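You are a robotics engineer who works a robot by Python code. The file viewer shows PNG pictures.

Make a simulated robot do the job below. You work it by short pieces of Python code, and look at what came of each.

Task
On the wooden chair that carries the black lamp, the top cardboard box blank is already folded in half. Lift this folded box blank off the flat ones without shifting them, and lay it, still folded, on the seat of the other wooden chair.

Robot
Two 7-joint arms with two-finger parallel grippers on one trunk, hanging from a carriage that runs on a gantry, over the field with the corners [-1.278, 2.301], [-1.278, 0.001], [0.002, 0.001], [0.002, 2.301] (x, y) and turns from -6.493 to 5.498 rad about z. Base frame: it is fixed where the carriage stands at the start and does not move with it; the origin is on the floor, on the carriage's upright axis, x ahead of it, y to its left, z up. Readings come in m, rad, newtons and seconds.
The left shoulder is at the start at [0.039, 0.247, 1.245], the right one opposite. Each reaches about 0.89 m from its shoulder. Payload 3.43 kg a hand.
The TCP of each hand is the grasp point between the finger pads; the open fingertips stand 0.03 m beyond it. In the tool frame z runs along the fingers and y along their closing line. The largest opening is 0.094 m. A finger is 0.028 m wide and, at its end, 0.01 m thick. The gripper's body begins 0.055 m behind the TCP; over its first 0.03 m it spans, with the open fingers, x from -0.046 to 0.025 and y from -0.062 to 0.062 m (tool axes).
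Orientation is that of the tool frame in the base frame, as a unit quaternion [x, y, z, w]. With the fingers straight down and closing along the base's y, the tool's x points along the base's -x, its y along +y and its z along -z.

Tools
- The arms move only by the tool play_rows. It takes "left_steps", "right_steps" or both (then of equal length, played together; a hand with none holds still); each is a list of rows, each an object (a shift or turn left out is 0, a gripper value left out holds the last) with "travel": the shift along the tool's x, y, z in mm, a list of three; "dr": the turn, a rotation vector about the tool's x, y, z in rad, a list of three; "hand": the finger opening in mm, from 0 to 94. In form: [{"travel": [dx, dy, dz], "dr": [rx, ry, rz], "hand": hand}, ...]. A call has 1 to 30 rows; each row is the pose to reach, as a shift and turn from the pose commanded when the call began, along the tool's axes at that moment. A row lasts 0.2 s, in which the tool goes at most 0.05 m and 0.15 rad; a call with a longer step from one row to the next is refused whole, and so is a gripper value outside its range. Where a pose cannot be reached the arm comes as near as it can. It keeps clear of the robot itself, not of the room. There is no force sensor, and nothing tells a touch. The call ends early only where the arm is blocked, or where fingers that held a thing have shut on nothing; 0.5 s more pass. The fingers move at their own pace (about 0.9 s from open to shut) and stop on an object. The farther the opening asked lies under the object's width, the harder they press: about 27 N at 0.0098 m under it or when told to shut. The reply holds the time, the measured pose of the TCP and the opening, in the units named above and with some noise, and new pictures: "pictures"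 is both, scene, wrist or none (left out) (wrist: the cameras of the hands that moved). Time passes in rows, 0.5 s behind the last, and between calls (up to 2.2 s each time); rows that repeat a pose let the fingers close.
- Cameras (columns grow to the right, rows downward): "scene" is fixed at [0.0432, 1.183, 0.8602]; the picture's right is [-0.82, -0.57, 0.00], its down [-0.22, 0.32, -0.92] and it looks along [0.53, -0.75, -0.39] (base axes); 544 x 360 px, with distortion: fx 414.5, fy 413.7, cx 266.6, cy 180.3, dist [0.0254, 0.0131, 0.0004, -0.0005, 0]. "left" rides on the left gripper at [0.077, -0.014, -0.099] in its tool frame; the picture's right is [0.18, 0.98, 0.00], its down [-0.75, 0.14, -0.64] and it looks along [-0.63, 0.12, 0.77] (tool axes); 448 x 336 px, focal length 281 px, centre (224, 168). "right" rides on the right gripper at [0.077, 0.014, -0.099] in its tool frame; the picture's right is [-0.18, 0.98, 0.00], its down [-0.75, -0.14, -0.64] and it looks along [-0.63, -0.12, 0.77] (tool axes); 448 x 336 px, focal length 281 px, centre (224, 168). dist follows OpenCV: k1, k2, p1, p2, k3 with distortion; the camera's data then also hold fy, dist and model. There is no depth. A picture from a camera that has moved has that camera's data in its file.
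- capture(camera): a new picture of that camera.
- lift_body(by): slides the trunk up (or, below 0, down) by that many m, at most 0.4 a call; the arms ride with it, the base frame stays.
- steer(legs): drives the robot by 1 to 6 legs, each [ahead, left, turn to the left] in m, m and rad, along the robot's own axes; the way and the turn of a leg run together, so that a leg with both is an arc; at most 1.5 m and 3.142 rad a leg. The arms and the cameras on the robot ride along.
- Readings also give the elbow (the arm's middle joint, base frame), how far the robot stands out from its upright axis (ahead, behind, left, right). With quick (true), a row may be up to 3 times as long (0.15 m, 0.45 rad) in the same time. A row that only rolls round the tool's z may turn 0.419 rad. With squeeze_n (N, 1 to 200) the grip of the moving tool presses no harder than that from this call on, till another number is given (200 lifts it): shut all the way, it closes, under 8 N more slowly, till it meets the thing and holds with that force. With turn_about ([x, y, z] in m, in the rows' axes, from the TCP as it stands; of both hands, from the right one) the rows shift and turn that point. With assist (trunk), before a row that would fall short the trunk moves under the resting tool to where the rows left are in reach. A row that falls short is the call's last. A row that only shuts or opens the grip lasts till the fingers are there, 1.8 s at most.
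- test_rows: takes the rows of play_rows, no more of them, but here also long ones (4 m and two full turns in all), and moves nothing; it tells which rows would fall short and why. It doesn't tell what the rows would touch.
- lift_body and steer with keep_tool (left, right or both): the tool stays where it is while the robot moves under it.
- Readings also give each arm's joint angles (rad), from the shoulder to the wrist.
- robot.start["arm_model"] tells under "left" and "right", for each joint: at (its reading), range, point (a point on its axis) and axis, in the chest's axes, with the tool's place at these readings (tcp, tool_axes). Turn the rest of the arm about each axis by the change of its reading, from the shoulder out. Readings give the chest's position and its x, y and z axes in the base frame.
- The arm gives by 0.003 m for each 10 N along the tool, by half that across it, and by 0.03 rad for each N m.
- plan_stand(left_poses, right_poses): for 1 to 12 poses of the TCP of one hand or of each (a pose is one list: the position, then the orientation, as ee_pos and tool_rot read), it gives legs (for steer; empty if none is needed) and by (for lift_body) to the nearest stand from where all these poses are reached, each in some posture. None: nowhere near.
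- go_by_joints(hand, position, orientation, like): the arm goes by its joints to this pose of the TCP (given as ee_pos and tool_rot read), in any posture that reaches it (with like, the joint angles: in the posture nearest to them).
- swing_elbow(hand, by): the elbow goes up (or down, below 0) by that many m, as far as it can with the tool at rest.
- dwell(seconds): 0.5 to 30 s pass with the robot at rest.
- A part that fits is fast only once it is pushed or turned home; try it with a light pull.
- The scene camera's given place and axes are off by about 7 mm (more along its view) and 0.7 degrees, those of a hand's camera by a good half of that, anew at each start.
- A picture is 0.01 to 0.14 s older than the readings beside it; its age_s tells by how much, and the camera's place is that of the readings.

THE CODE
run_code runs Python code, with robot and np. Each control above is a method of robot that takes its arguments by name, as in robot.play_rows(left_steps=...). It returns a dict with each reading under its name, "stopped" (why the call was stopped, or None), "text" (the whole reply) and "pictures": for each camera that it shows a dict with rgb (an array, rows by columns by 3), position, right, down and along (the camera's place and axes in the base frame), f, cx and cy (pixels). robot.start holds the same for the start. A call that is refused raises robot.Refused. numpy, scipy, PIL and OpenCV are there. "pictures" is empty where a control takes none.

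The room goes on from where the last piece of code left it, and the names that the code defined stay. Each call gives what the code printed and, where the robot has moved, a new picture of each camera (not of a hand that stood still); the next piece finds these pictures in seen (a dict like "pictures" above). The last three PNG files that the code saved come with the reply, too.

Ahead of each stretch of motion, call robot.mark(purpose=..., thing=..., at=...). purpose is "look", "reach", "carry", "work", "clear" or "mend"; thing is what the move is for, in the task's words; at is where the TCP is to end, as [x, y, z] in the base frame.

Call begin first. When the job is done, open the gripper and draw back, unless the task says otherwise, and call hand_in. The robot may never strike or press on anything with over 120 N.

Request:
begin()

```text
The code runs in /workdir/runs/start0.
t: 0.0
left_ee_pos: [0.34, 0.4999, 0.7255]
left_tool_rot: [0.0, 1.0, 0.001, 0.0]
left_gripper_width: 0.0941
left_joint angles: [0.014, -0.012, 0.742, 1.684, -0.155, -1.686, -0.586]
left_elbow: [0.0694, 0.2641, 0.9076]
right_ee_pos: [0.3852, 0.0703, 0.7293]
right_tool_rot: [0.0, 1.0, 0.0, 0.0]
right_gripper_width: 0.094
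right_joint angles: [0.168, -0.157, -0.691, 1.419, -0.155, -1.649, 0.86]
right_elbow: [0.1169, -0.1746, 0.9206]
trunk travel left (down, up): [-0.478, 0.303]
robot x, y, heading: [-0.0031, 0.0002, 0.004]
stands out: [0.441, 0.094, 0.561, 0.312]
chest position: [-0.0018, 0.0019, 1.245]
chest axes: [[1.0, 0.0, 0.0], [0.0, 1.0, 0.0], [0.0, 0.0, 1.0]]
at 0 s; pictures: scene, right, left
```

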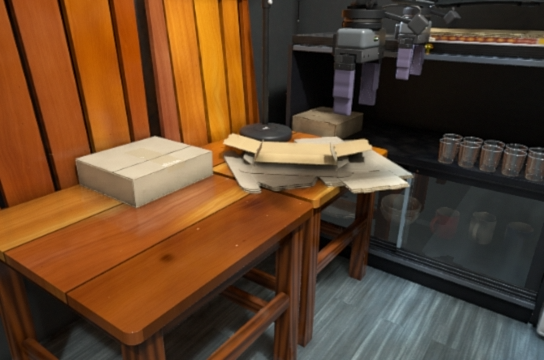

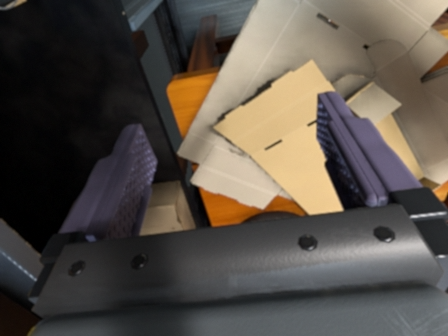

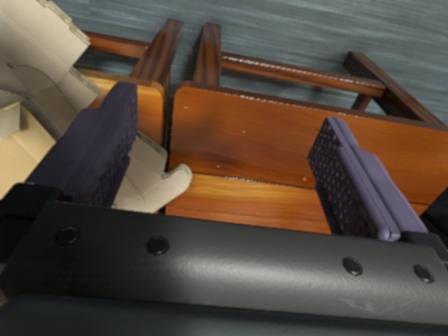

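```python
from PIL import Image
import cv2
S=robot.start
print(S.keys())
for k,v in S['pictures'].items():
    print(k,{a:b for a,b in v.items() if a!='rgb'})
def up(p,name,s=3,box=None):
    im=Image.fromarray(np.asarray(p['rgb']).astype(np.uint8))
    if box: im=im.crop(box)
    im=im.resize((int(im.width*s),int(im.height*s)),Image.BICUBIC); im.save(name)
up(S['pictures']['scene'],'a.png',6,(200,90,440,230))
up(S['pictures']['right'],'b.png',3)
up(S['pictures']['left'],'c.png',3)
print(S['arm_model'])
```

```text
dict_keys(['stopped', 'text', 't', 'left_ee_pos', 'left_tool_rot', 'left_gripper_width', 'left_joint angles', 'left_elbow', 'right_ee_pos', 'right_tool_rot', 'right_gripper_width', 'right_joint angles', 'right_elbow', 'trunk travel left (down, up)', 'robot x, y, heading', 'stands out', 'chest position', 'chest axes', 'pictures', 'arm_model'])
scene {'position': array([0.0432, 1.183 , 0.8602]), 'right': array([-0.8194, -0.5733,  0.    ]), 'down': array([-0.2233,  0.3191, -0.921 ]), 'along': array([ 0.528 , -0.7547, -0.3895]), 'f': 414.5, 'cx': 266.6, 'cy': 180.3, 'fy': 413.7, 'dist': array([ 0.0254,  0.0131,  0.0004, -0.0005,  0.    ]), 'model': 'radial', 'age_s': 0.016}
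right {'position': array([0.3088, 0.0849, 0.8286]), 'right': array([1.847e-01, 9.828e-01, 3.000e-04]), 'down': array([ 0.753 , -0.1417,  0.6426]), 'along': array([ 0.6315, -0.1185, -0.7662]), 'f': 280.7, 'cx': 224.0, 'cy': 168.0, 'age_s': 0.019}
left {'position': array([0.2642, 0.4863, 0.8253]), 'right': array([-0.1845,  0.9828, -0.0016]), 'down': array([0.7545, 0.1426, 0.6406]), 'along': array([ 0.6298,  0.117 , -0.7679]), 'f': 280.7, 'cx': 224.0, 'cy': 168.0, 'age_s': 0.023}
{'left': {'at': [0.01309, -0.01204, 0.74176, 1.68337, -0.15568, -1.68634, -0.58695], 'range': [[-1.15192, 2.96706], [-0.40143, 2.56563], [-2.56563, 2.56563], [0.03491, 2.51327], [-1.46608, 1.46608], [-2.00713, 2.00713], [-3.00197, 3.00197]], 'point': [[0.04, 0.1732, 0.0], [0.04, 0.2462, 0.0], [0.0413, 0.245, -0.1016], [0.0675, 0.2632, -0.3387], [0.2774, 0.4556, -0.3375], [0.3421, 0.4986, -0.3285], [0.3421, 0.4986, -0.3835]], 'axis': [[0.0, -1.0, 0.0], [0.9999, 0.0, 0.0131], [-0.0131, 0.012, 0.9998], [0.6754, -0.7372, 0.0177], [-0.0959, -0.064, 0.9933], [0.5538, -0.8326, -0.0002], [0.0001, -0.0001, 1.0]], 'slides': [False, False, False, False, False, False, False], 'tcp': [0.3421, 0.4986, -0.5185], 'tool_axes': [[-1.0, 0.0, 0.0001], [0.0, 1.0, 0.0001], [-0.0001, 0.0001, -1.0]]}, 'right': {'at': [0.16842, -0.15638, -0.69202, 1.4193, -0.15516, -1.64916, 0.86132], 'range': [[-1.15192, 2.96706], [-0.40143, 2.56563], [-2.56563, 2.56563], [0.03491, 2.51327], [-1.46608, 1.46608], [-2.00713, 2.00713], [-3.00197, 3.00197]], 'point': [[0.04, -0.1732, 0.0], [0.04, -0.2462, 0.0], [0.0568, -0.2304, -0.099], [0.1193, -0.1737, -0.3228], [0.3357, 0.0111, -0.3321], [0.3865, 0.0702, -0.326], [0.3865, 0.0702, -0.381]], 'axis': [[0.0, -1.0, 0.0], [-0.9859, 0.0, -0.1676], [0.1655, 0.1557, -0.9738], [0.6492, -0.7606, -0.0112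], [0.0516, 0.0588, -0.9969], [0.7586, -0.6515, 0.0009], [0.0007, -0.0005, -1.0]], 'slides': [False, False, False, False, False, False, False], 'tcp': [0.3866, 0.0701, -0.516], 'tool_axes': [[-1.0, 0.0001, -0.0007], [0.0001, 1.0, -0.0005], [0.0007, -0.0005, -1.0]]}}
at 0 s; pictures: a.png, b.png, c.png
```

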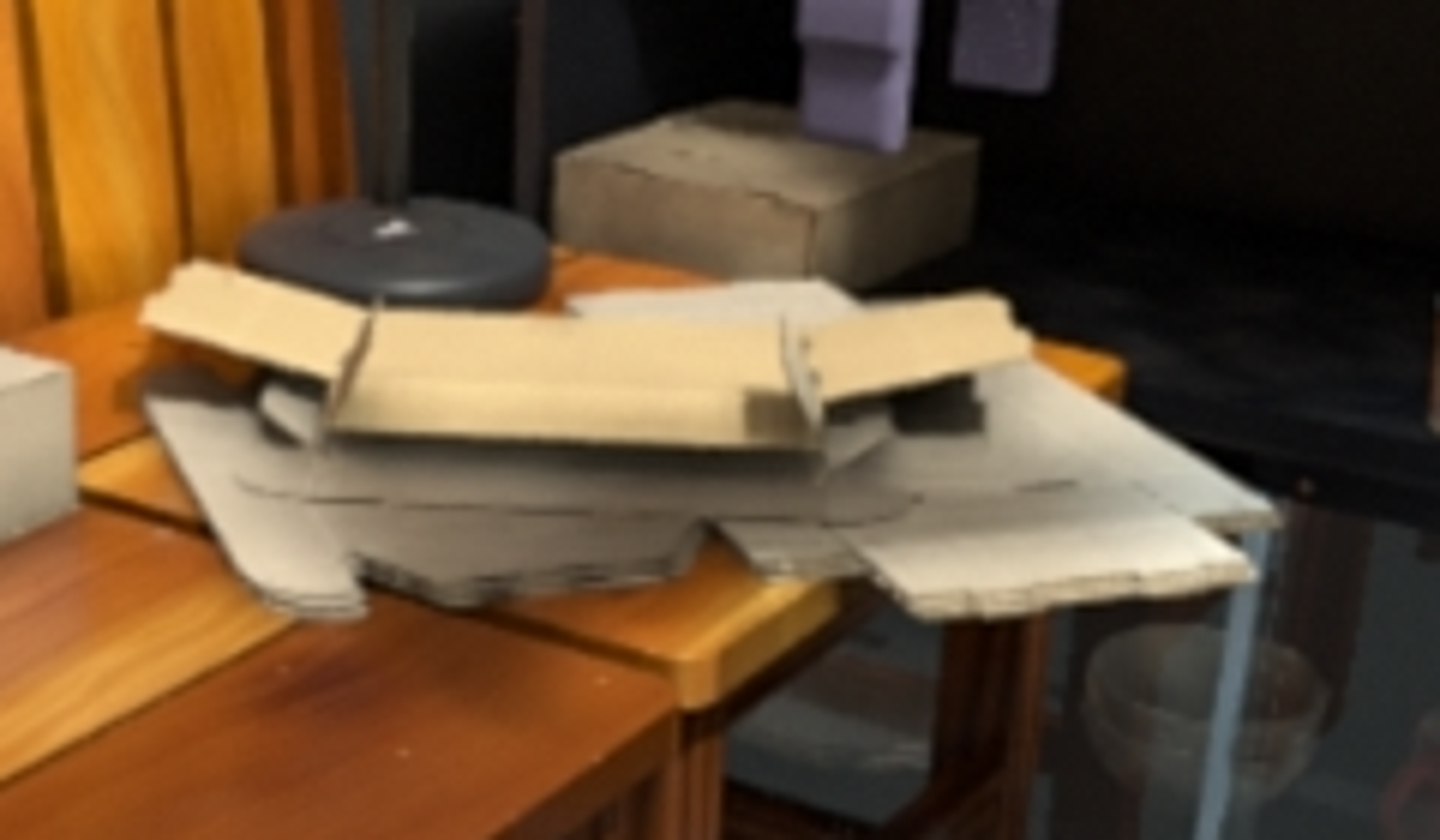

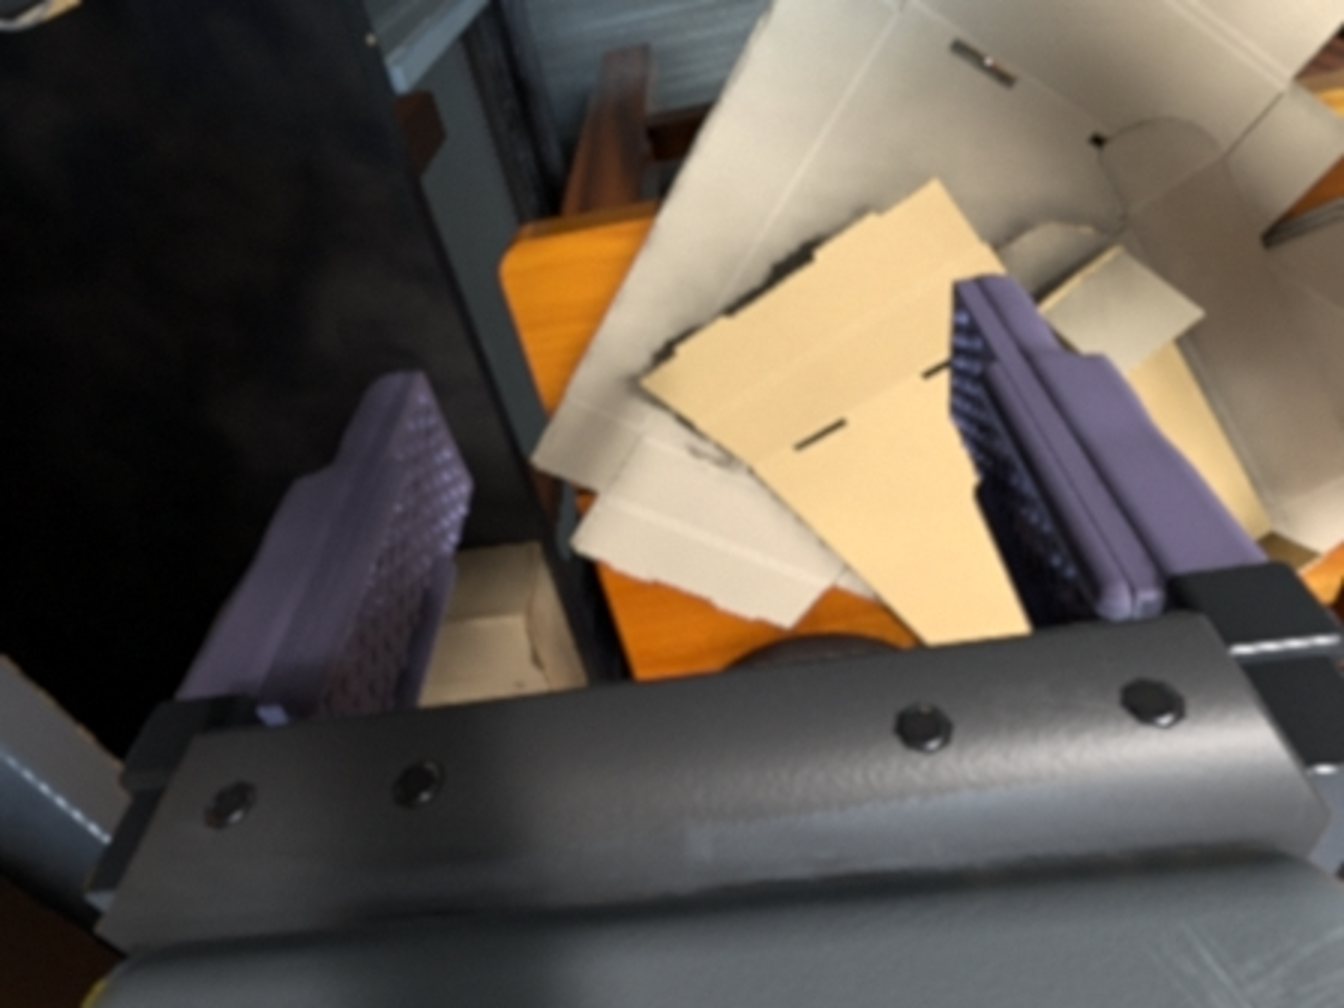

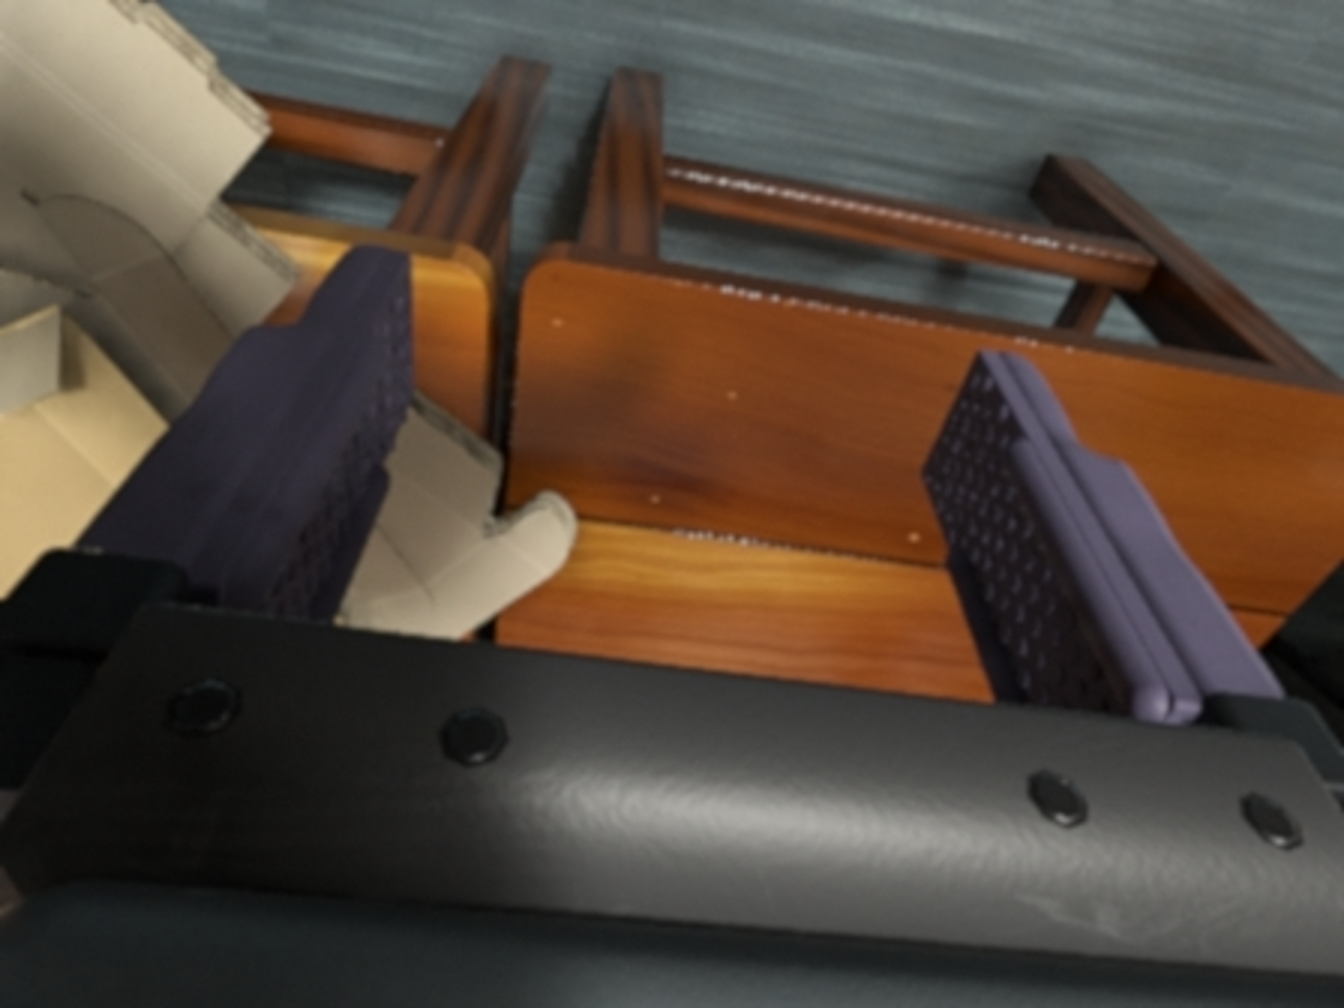

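```python
from scipy.spatial.transform import Rotation as R
np.set_printoptions(precision=4,suppress=True)
def avg(cam,n=8):
    ps=[robot.capture(camera=cam)['pictures'][cam] for i in range(n)]
    p=dict(ps[-1]); p['rgb']=np.mean([np.asarray(q['rgb'],float) for q in ps],0)
    for k in ['position','right','down','along']: p[k]=np.mean([q[k] for q in ps],0)
    return p
def ray(p,uv):
    u,v=uv
    if 'dist' in p:
        K=np.array([[p['f'],0,p['cx']],[0,p.get('fy',p['f']),p['cy']],[0,0,1]])
        x,y=cv2.undistortPoints(np.array([[[u,v]]],float),K,np.array(p['dist']))[0,0]
    else: x,y=(u-p['cx'])/p['f'],(v-p['cy'])/p['f']
    d=x*np.array(p['right'])+y*np.array(p['down'])+np.array(p['along'])
    return np.array(p['position']),d/np.linalg.norm(d)
def proj(p,X):
    d=np.array(X)-p['position']; x,y,z=d@p['right'],d@p['down'],d@p['along']
    x,y=x/z,y/z
    if 'dist' in p:
        k1,k2,p1,p2,k3=p['dist']; r=x*x+y*y; c=1+k1*r+k2*r*r
        x,y=x*c+2*p1*x*y+p2*(r+2*x*x),y*c+p1*(r+2*y*y)+2*p2*x*y
    return np.array([p['cx']+p['f']*x,p['cy']+p.get('fy',p['f'])*y])
def tri(*obs):
    A=np.zeros((3,3));b=np.zeros(3)
    for p,uv in obs:
        o,d=ray(p,uv);M=np.eye(3)-np.outer(d,d);A+=M;b+=M@o
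    X=np.linalg.solve(A,b)
    return X,[np.round(proj(p,X)-uv,1) for p,uv in obs]
def onz(p,uv,z):
    o,d=ray(p,uv);return o+d*(z-o[2])/d[2]
s0,r0,l0=avg('scene'),avg('right'),avg('left')
sc=lambda u,v:np.array([200+u/6-.5,90+v/6-.5]); h=lambda u,v:np.array([u/3-.5,v/3-.5])
for n,o in dict(wingfar=[(s0,sc(995,293)),(r0,h(640,381))],wingnear=[(s0,sc(1033,352)),(r0,h(937,178))],
  flatcorner=[(s0,sc(568,298)),(r0,h(790,628))],flatc2=[(s0,sc(915,600)),(l0,h(268,135))],
  speck=[(s0,sc(602,680)),(l0,h(557,322))],speck2=[(s0,sc(402,752)),(l0,h(731,395))],
  notch=[(s0,sc(705,522)),(r0,h(1265,240))],
  frontc=[(s0,sc(820,447)),(l0,h(65,318))],tab=[(s0,sc(785,318)),(r0,h(1204,314))],tab2=[(s0,sc(815,400)),(r0,h(1204,314))],tab3=[(l0,h(60,306)),(r0,h(1204,314))],tab4=[(l0,h(60,306)),(r0,h(1120,245))]).items():
    print(n,*tri(*o))
up(s0,'a.png',8,(215,120,385,205)); up(r0,'b.png',6,(260,30,448,220)); up(l0,'c.png',6,(0,30,200,220))
```

```text
wingfar [0.4961 0.031  0.4949] [array([-2.7, -1.8]), array([-2.5, -7. ])]
wingnear [0.4248 0.1591 0.5105] [array([-2.5, -1.4]), array([-2., -7.])]
flatcorner [0.71   0.0824 0.4674] [array([-1.3, -1.7]), array([-1. , -3.6])]
flatc2 [0.3933 0.3402 0.4616] [array([-2. , -0.7]), array([-1.2, -4.3])]
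speck [0.459  0.4653 0.4584] [array([-1.3, -0.8]), array([-0.2, -2.4])]
speck2 [0.4839 0.5565 0.4597] [array([-0.9, -0.7]), array([-0.1, -1.5])]
notch [0.5002 0.3146 0.463 ] [array([-1.7, -1.4]), array([-1.1, -4.2])]
frontc [0.4817 0.2497 0.4806] [array([-2.3, -1.3]), array([-1.4, -5.3])]
tab [0.4931 0.2556 0.5358] [array([-0.2, -0.2]), array([-0.2, -0.6])]
tab2 [0.4883 0.261  0.5128] [array([-5. , -4.5]), array([ -3.8, -14. ])]
tab3 [0.4863 0.2637 0.5123] [array([-1. , 15.2]), array([ -1.3, -16.2])]
tab4 [0.4875 0.2466 0.478 ] [array([0.1, 1.2]), array([-0.2, -1.3])]
at 0 s; pictures: a.png, b.png, c.png
```

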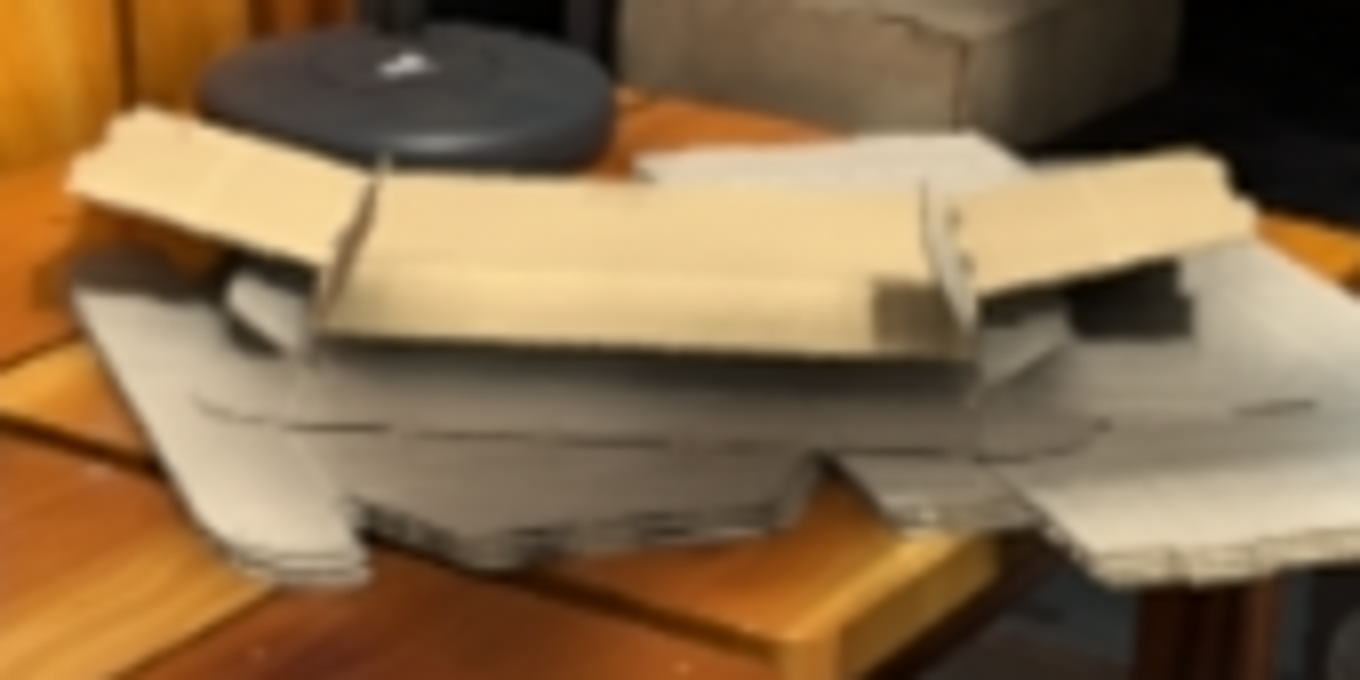

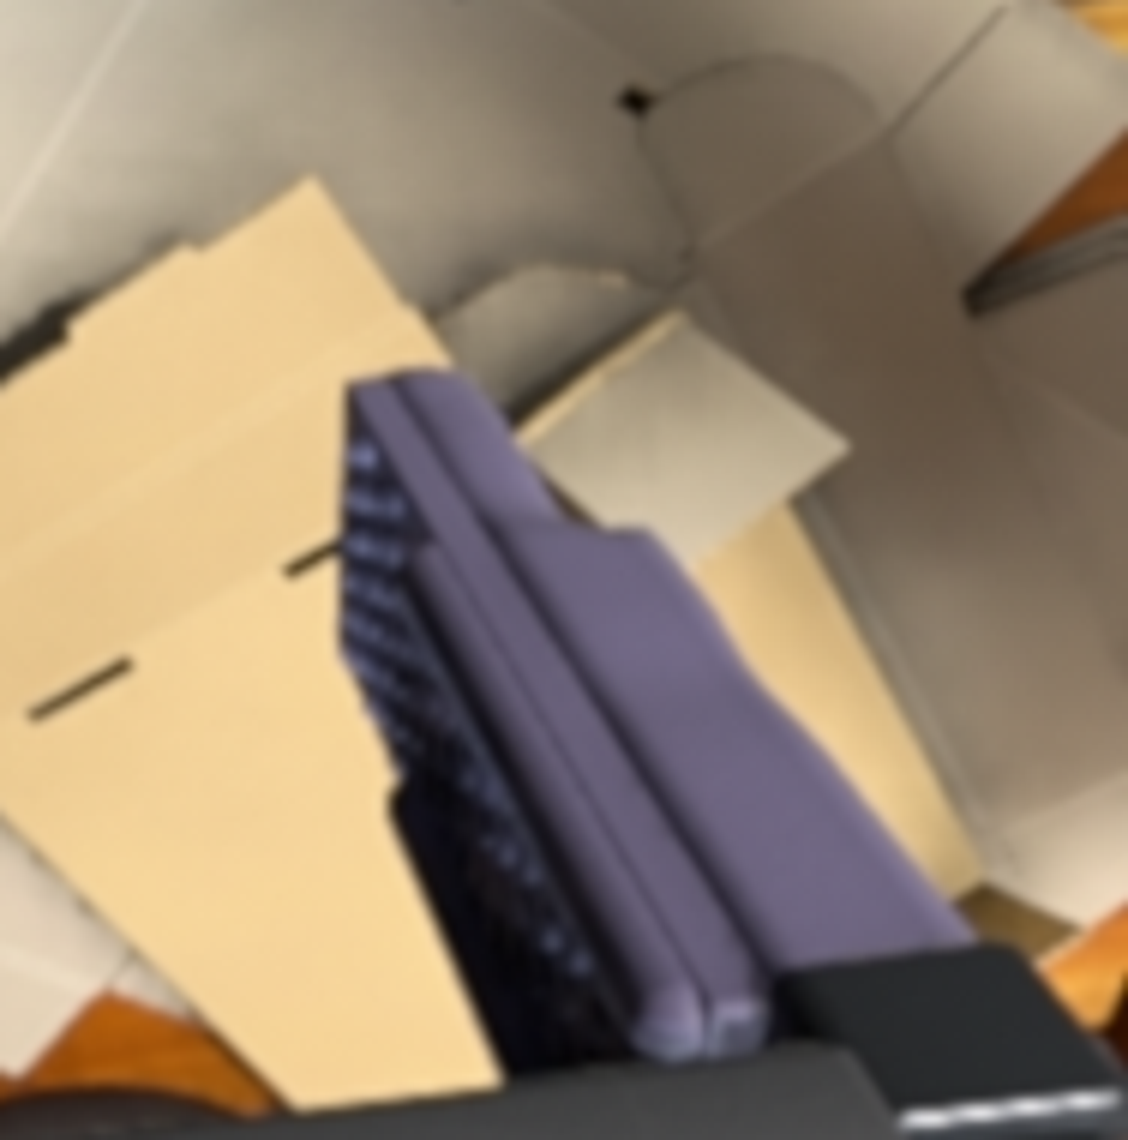

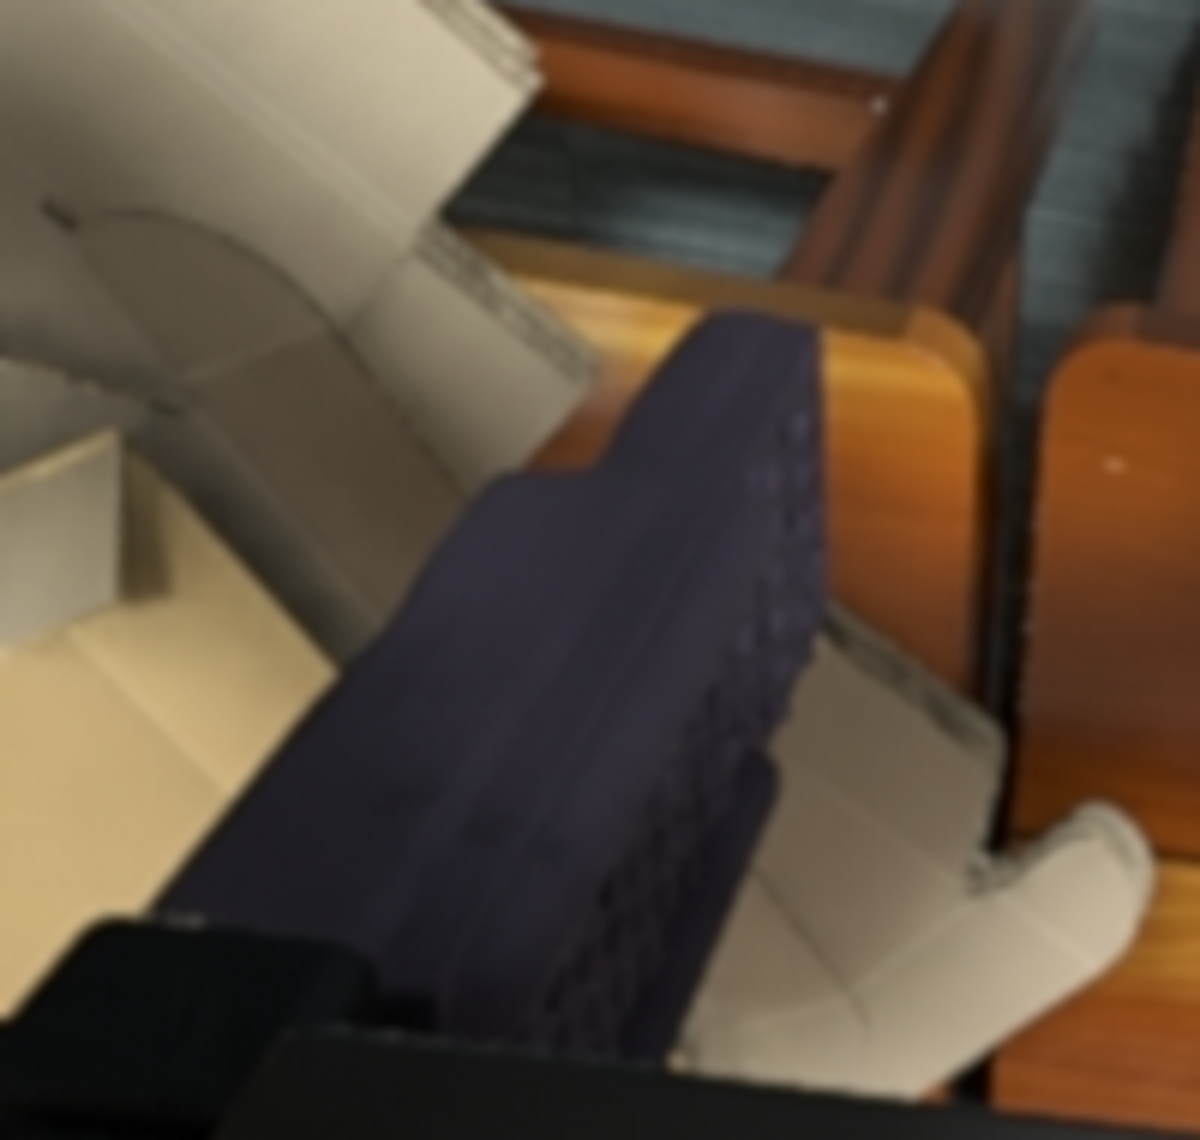

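```python
from PIL import ImageDraw
def ortho(p,z,name,xr=(0.3,0.95),yr=(-0.1,0.95),ppm=1200):
    xs=np.arange(xr[1],xr[0],-1/ppm); ys=np.arange(yr[1],yr[0],-1/ppm)
    Y,X=np.meshgrid(ys,xs); P=np.stack([X,Y,np.full_like(X,z)],-1)
    uv=proj(p,P).astype(np.float32)
    im=cv2.remap(np.asarray(p['rgb']).astype(np.uint8),uv[0],uv[1],cv2.INTER_CUBIC)
    im=Image.fromarray(im); d=ImageDraw.Draw(im)
    for x in np.arange(np.ceil(xr[0]*10)/10,xr[1],.1):
        d.line([(0,(xr[1]-x)*ppm),(im.width,(xr[1]-x)*ppm)],fill=(0,255,255)); d.text((2,(xr[1]-x)*ppm),'x%.1f'%x)
    for y in np.arange(np.ceil(yr[0]*10)/10,yr[1],.1):
        d.line([((yr[1]-y)*ppm,0),((yr[1]-y)*ppm,im.height)],fill=(0,255,255)); d.text(((yr[1]-y)*ppm,2),'y%.1f'%y)
    im.save(name)
ortho(s0,0.458,'a.png'); ortho(r0,0.48,'b.png'); up(s0,'c.png',3)
```

```text
at 0 s; pictures: a.png, b.png, c.png
```

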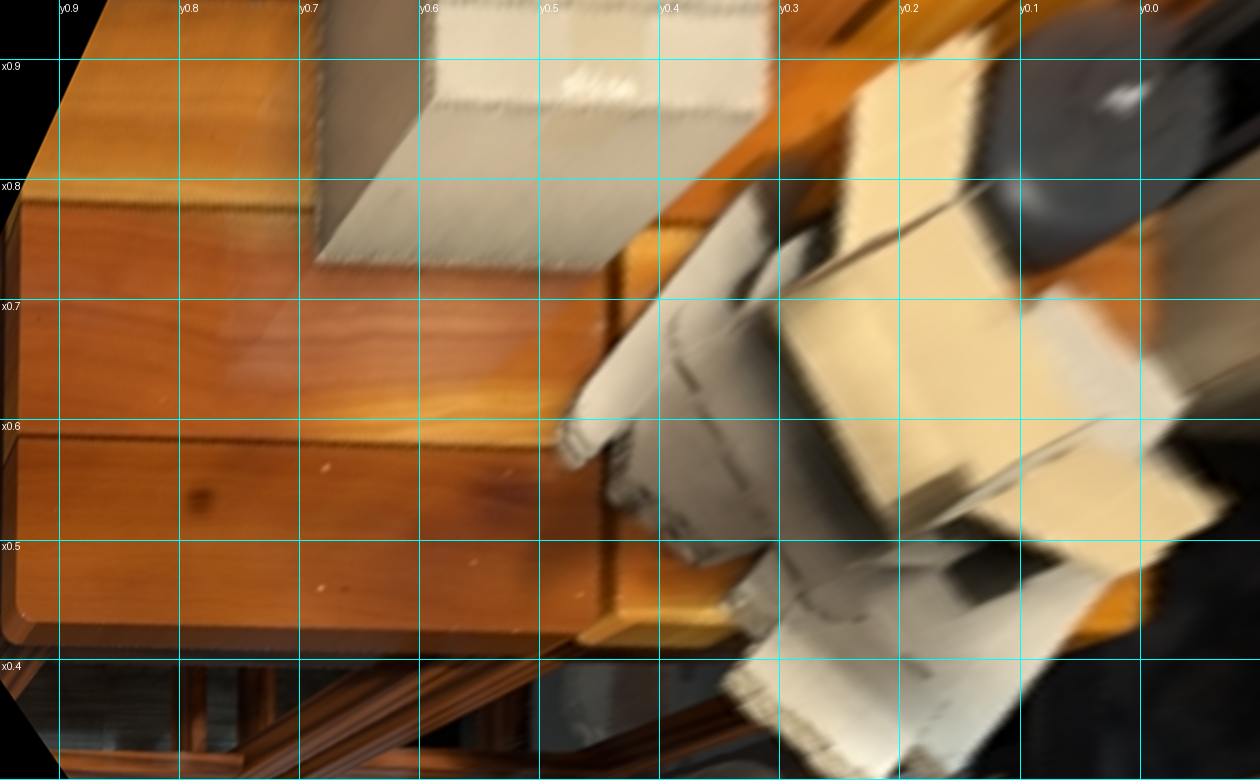

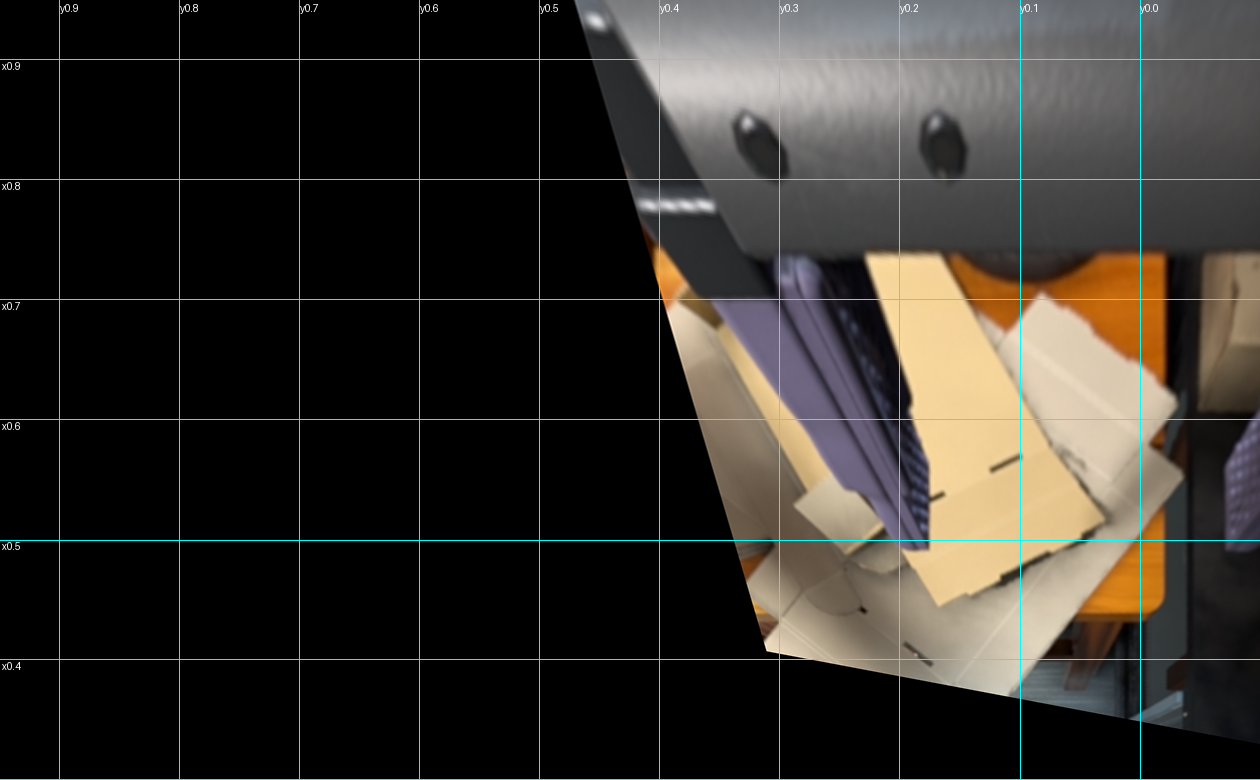

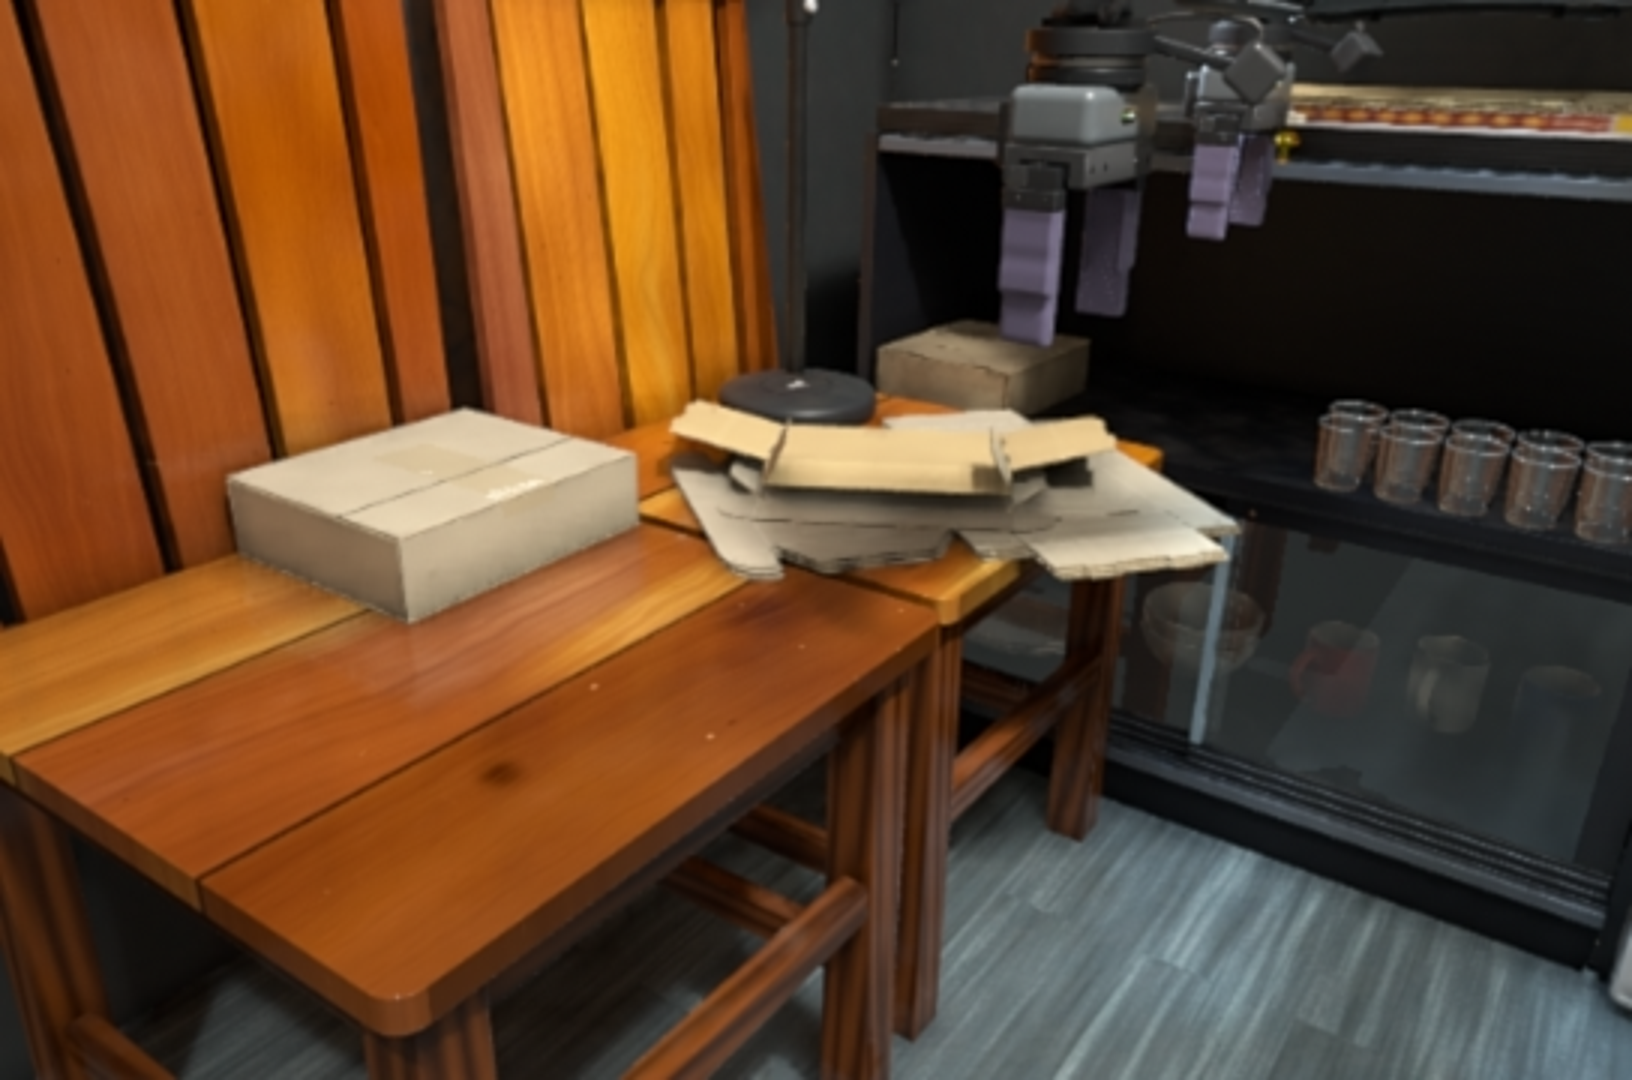

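```python
s0=avg('scene',30)
def zoom(p,name,box,s,gamma=1.0,step=10,pts=()):
    a=np.clip(np.asarray(p['rgb'],float),0,255)
    a=255*(a/255)**gamma
    x0,y0,x1,y1=box
    a=cv2.resize(a[y0:y1,x0:x1].astype(np.float32),None,fx=s,fy=s,interpolation=cv2.INTER_LANCZOS4)
    im=Image.fromarray(np.clip(a,0,255).astype(np.uint8)); d=ImageDraw.Draw(im)
    for x in range(-(-x0//step)*step,x1,step):
        X=(x-x0+.5)*s; d.line([(X,0),(X,8)],fill=(0,255,255)); d.text((X+2,8),str(x),fill=(0,255,255))
        for y in range(-(-y0//step)*step,y1,step):
            Y=(y-y0+.5)*s; d.ellipse([X-1,Y-1,X+1,Y+1],fill=(0,255,255))
    for y in range(-(-y0//step)*step,y1,step):
        Y=(y-y0+.5)*s; d.text((2,Y-5),str(y),fill=(0,255,255))
    for L in pts:
        q=[tuple((proj(p,X)-[x0,y0]+.5)*s) for X in L]
        if len(q)>1: d.line(q,fill=(255,0,0))
        else: d.ellipse([q[0][0]-3,q[0][1]-3,q[0][0]+3,q[0][1]+3],outline=(255,0,0))
    im.save(name)
zoom(s0,'a.png',(315,128,395,188),16,0.7); zoom(s0,'b.png',(215,125,295,185),16,0.7); zoom(r0,'c.png',(170,40,350,220),7,0.9)
```

```text
at 0 s; pictures: a.png, b.png, c.png
```

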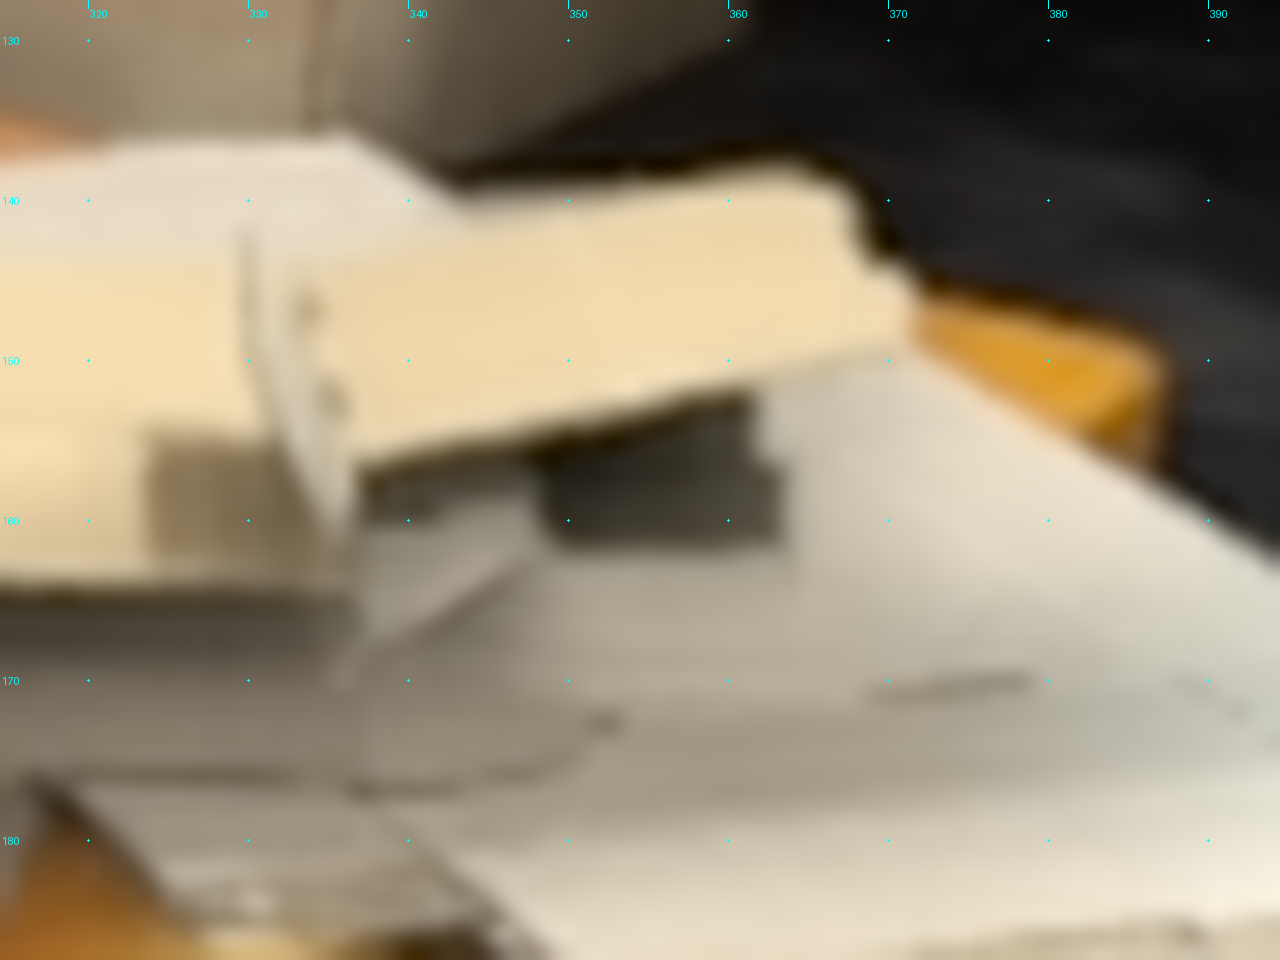

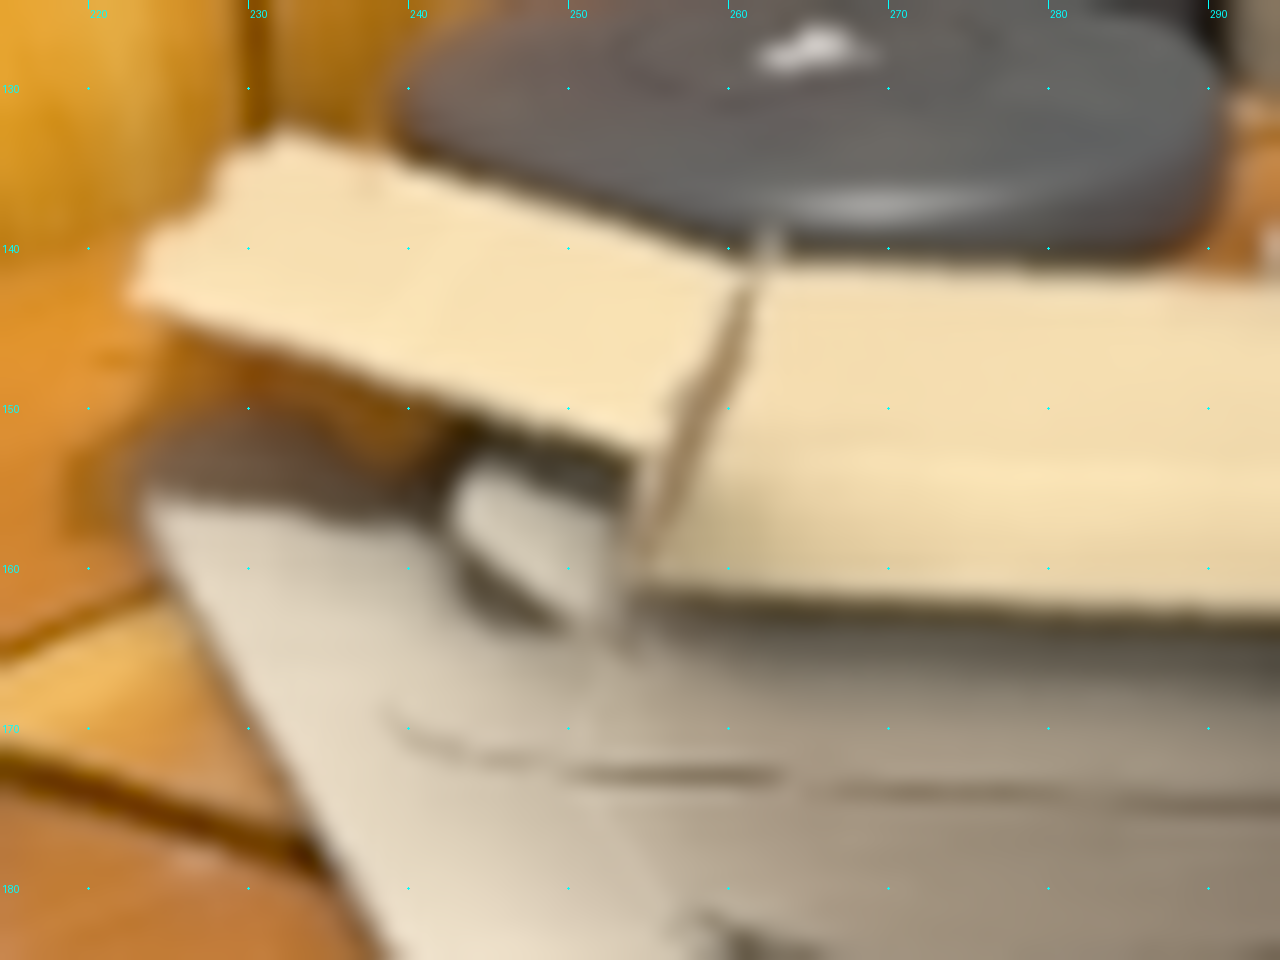

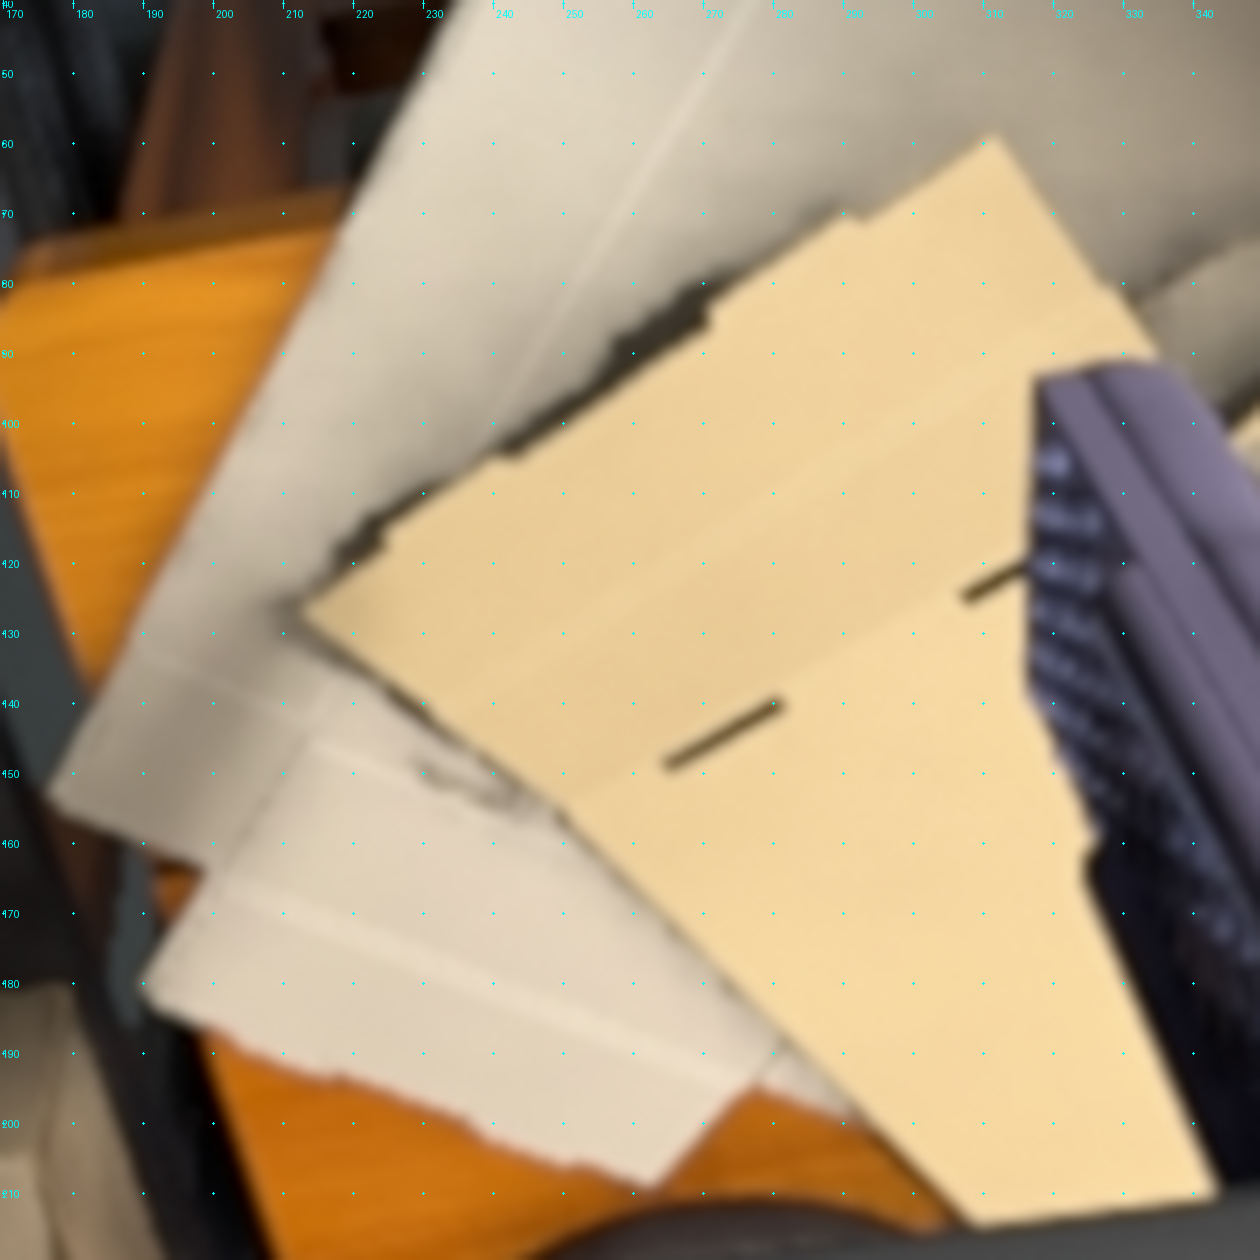

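```python
from scipy.optimize import least_squares
def adj(p,d):
    q=dict(p); Rm=R.from_rotvec(d[3:]).as_matrix()
    q['position']=p['position']+d[:3]
    for k in ['right','down','along']: q[k]=Rm@p[k]
    return q
OB=dict(
 wfold=dict(s=(364.3,137.7),r=(212.5,127)), wfront=dict(s=(371.3,149),r=(311.5,58.3)),
 crfold=dict(s=(333,143.7),r=(250,155)),
 fwn=dict(s=(336,164.5),r=(372.5,81.5),l=(19.5,101.3)), fwf=dict(s=(254,161.3),r=(423.7,177)),
 tabtop=dict(r=(401.2,103.7),l=(19.5,130.3)),
 ear=dict(s=(352,172.5),r=(366.2,47),l=(11.5,66.5)), lidc=dict(r=(374.5,73.2),l=(29.5,93.7)),
 flapc=dict(s=(337,176.5),r=(407.5,52),l=(56.2,84.5)), dust=dict(s=(348,161),r=(347.8,73.7)),
 fl1=dict(s=(294,139.5),r=(263,209)), fl2=dict(s=(336.5,136),r=(189.5,180.5)), notch=dict(s=(317,176.3),r=(420.8,79.2)),
 fl3=dict(s=(351.5,188.8),l=(89.5,42.5)), sp1=dict(s=tuple(sc(602,680)),l=tuple(h(557,322))), sp2=dict(s=tuple(sc(402,752)),l=tuple(h(731,395))),
 sp3=dict(s=tuple(h(594,686)),l=tuple(h(914,537))), slot=dict(s=(374,170.4),r=tuple(h(984,62))), slot2=dict(s=(333.8,146.7),r=(273,144.5)))
known=[((0.34,0.557,0.6955),(342,114.3)),((0.34,0.453,0.6955),(366.5,104.5)),((0.3852,0.1273,0.6993),(401.2,78.8))]
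print([proj(s0,k[0])-k[1] for k in known])
names=list(OB); C0=dict(s=s0,r=r0,l=l0)
X0=np.array([tri(*[(C0[c],np.array(uv)) for c,uv in OB[n].items()])[0] for n in names])
def res(x):
    C={c:adj(C0[c],x[6*i:6*i+6]) for i,c in enumerate('srl')}
    r=[x[:18]/np.array([.005]*3+[.009]*3+([.003]*3+[.006]*3)*2)]
    for n,X in zip(names,x[18:].reshape(-1,3)):
        for c,uv in OB[n].items(): r.append((proj(C[c],X)-uv)/0.7)
    for X,uv in known: r.append((proj(C['s'],X)-uv)/1.0)
    return np.concatenate(r)
o=least_squares(res,np.r_[np.zeros(18),X0.ravel()],loss='soft_l1')
print(o.x[:18].reshape(3,6),o.cost)
C={c:adj(C0[c],o.x[6*i:6*i+6]) for i,c in enumerate('srl')}; dS=o.x[:6]; dR=o.x[6:12]; dL=o.x[12:18]
P=dict(zip(names,o.x[18:].reshape(-1,3)))
U=P['fwf']-P['fwn'];U[2]=0;U/=np.linalg.norm(U);V=np.cross([0,0,1],U);Z=np.array([0,0,1.]);O=P['crfold']*[1,1,0]
print(U,np.degrees(np.arctan2(U[1],U[0])))
for n in names: print(n,P[n],'uv',np.array([(P[n]-O)@U,(P[n]-O)@V]),[np.round(proj(C[c],P[n])-uv,1) for c,uv in OB[n].items()])
zoom(s0,'a.png',(320,0,480,125),8,0.7)
```

```text
[array([-6.1672, -2.2983]), array([-5.5808, -3.4201]), array([-4.5882, -4.3276])]
[[ 0.0033  0.0032 -0.0002 -0.0084  0.0027  0.0089]
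 [-0.0013  0.0006  0.0029  0.0016  0.001   0.0018]
 [ 0.0025 -0.0008  0.0003  0.0005 -0.0052 -0.0016]] 8.44445961806343
[0.8653 0.5013 0.    ] 30.085352840637984
wfold [0.5048 0.0332 0.5003] uv [-0.089   0.0006] [array([-0.3, -0.2]), array([-0.1, -0.2])]
wfront [0.4306 0.1623 0.5131] uv [-0.0885  0.1496] [array([-0.3, -0.1]), array([-0. , -0.1])]
crfold [0.5821 0.0772 0.4756] uv [0. 0.] [array([0.6, 0.5]), array([0.1, 0.3])]
fwn [0.4876 0.2479 0.4817] uv [0.0037 0.195 ] [array([ 0.3, -0.1]), array([-0. ,  0.1]), array([ 0.1, -0.1])]
fwf [0.6759 0.357  0.4817] uv [0.2214 0.195 ] [array([-0.1, -0.1]), array([-0. , -0.1])]
tabtop [0.5016 0.2664 0.5244] uv [0.0252 0.2041] [array([0.1, 0.7]), array([ 0. , -0.9])]
ear [0.4471 0.2405 0.4663] uv [-0.035  0.209] [array([-0.7, -0.1]), array([ 0. , -0.1]), array([-0.1, -0.2])]
lidc [0.4824 0.2548 0.4683] uv [0.0027 0.2036] [array([-0.1, -0.4]), array([-0. ,  0.4])]
flapc [0.4625 0.2923 0.4669] uv [0.0043 0.246 ] [array([-0.1,  0.4]), array([ 0. , -0.2]), array([-0.2,  0.3])]
dust [0.4696 0.2144 0.4848] uv [-0.0286  0.1751] [array([0.3, 0.2]), array([0. , 0.1])]
fl1 [0.7203 0.0853 0.4685] uv [ 0.1236 -0.0623] [array([-0.2, -0.3]), array([-0.1, -0.2])]
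fl2 [ 0.6261 -0.035   0.4658] uv [-0.0182 -0.1192] [array([0.4, 0.4]), array([0.1, 0.3])]
notch [0.5041 0.3185 0.4663] uv [0.0535 0.2479] [array([0.3, 0.2]), array([0.1, 0.2])]
fl3 [0.3979 0.3437 0.4687] uv [-0.0259  0.3229] [array([0.5, 0.2]), array([0. , 0.2])]
sp1 [0.4668 0.4651 0.4601] uv [0.0946 0.3934] [array([-0.1, -0.1]), array([-0. , -0.1])]
sp2 [0.4919 0.5565 0.4602] uv [0.1622 0.4599] [array([0.1, 0.1]), array([0. , 0.1])]
sp3 [0.5668 0.6834 0.4612] uv [0.2907 0.5322] [array([0.1, 0.1]), array([0. , 0.1])]
slot [0.4069 0.1914 0.4664] uv [-0.0944  0.1866] [array([-0.6, -0.2]), array([-0.1, -0.2])]
slot2 [0.5634 0.1142 0.4812] uv [0.0023 0.0413] [array([-0.1, -0.1]), array([-0. , -0.1])]
at 0 s; pictures: a.png
```

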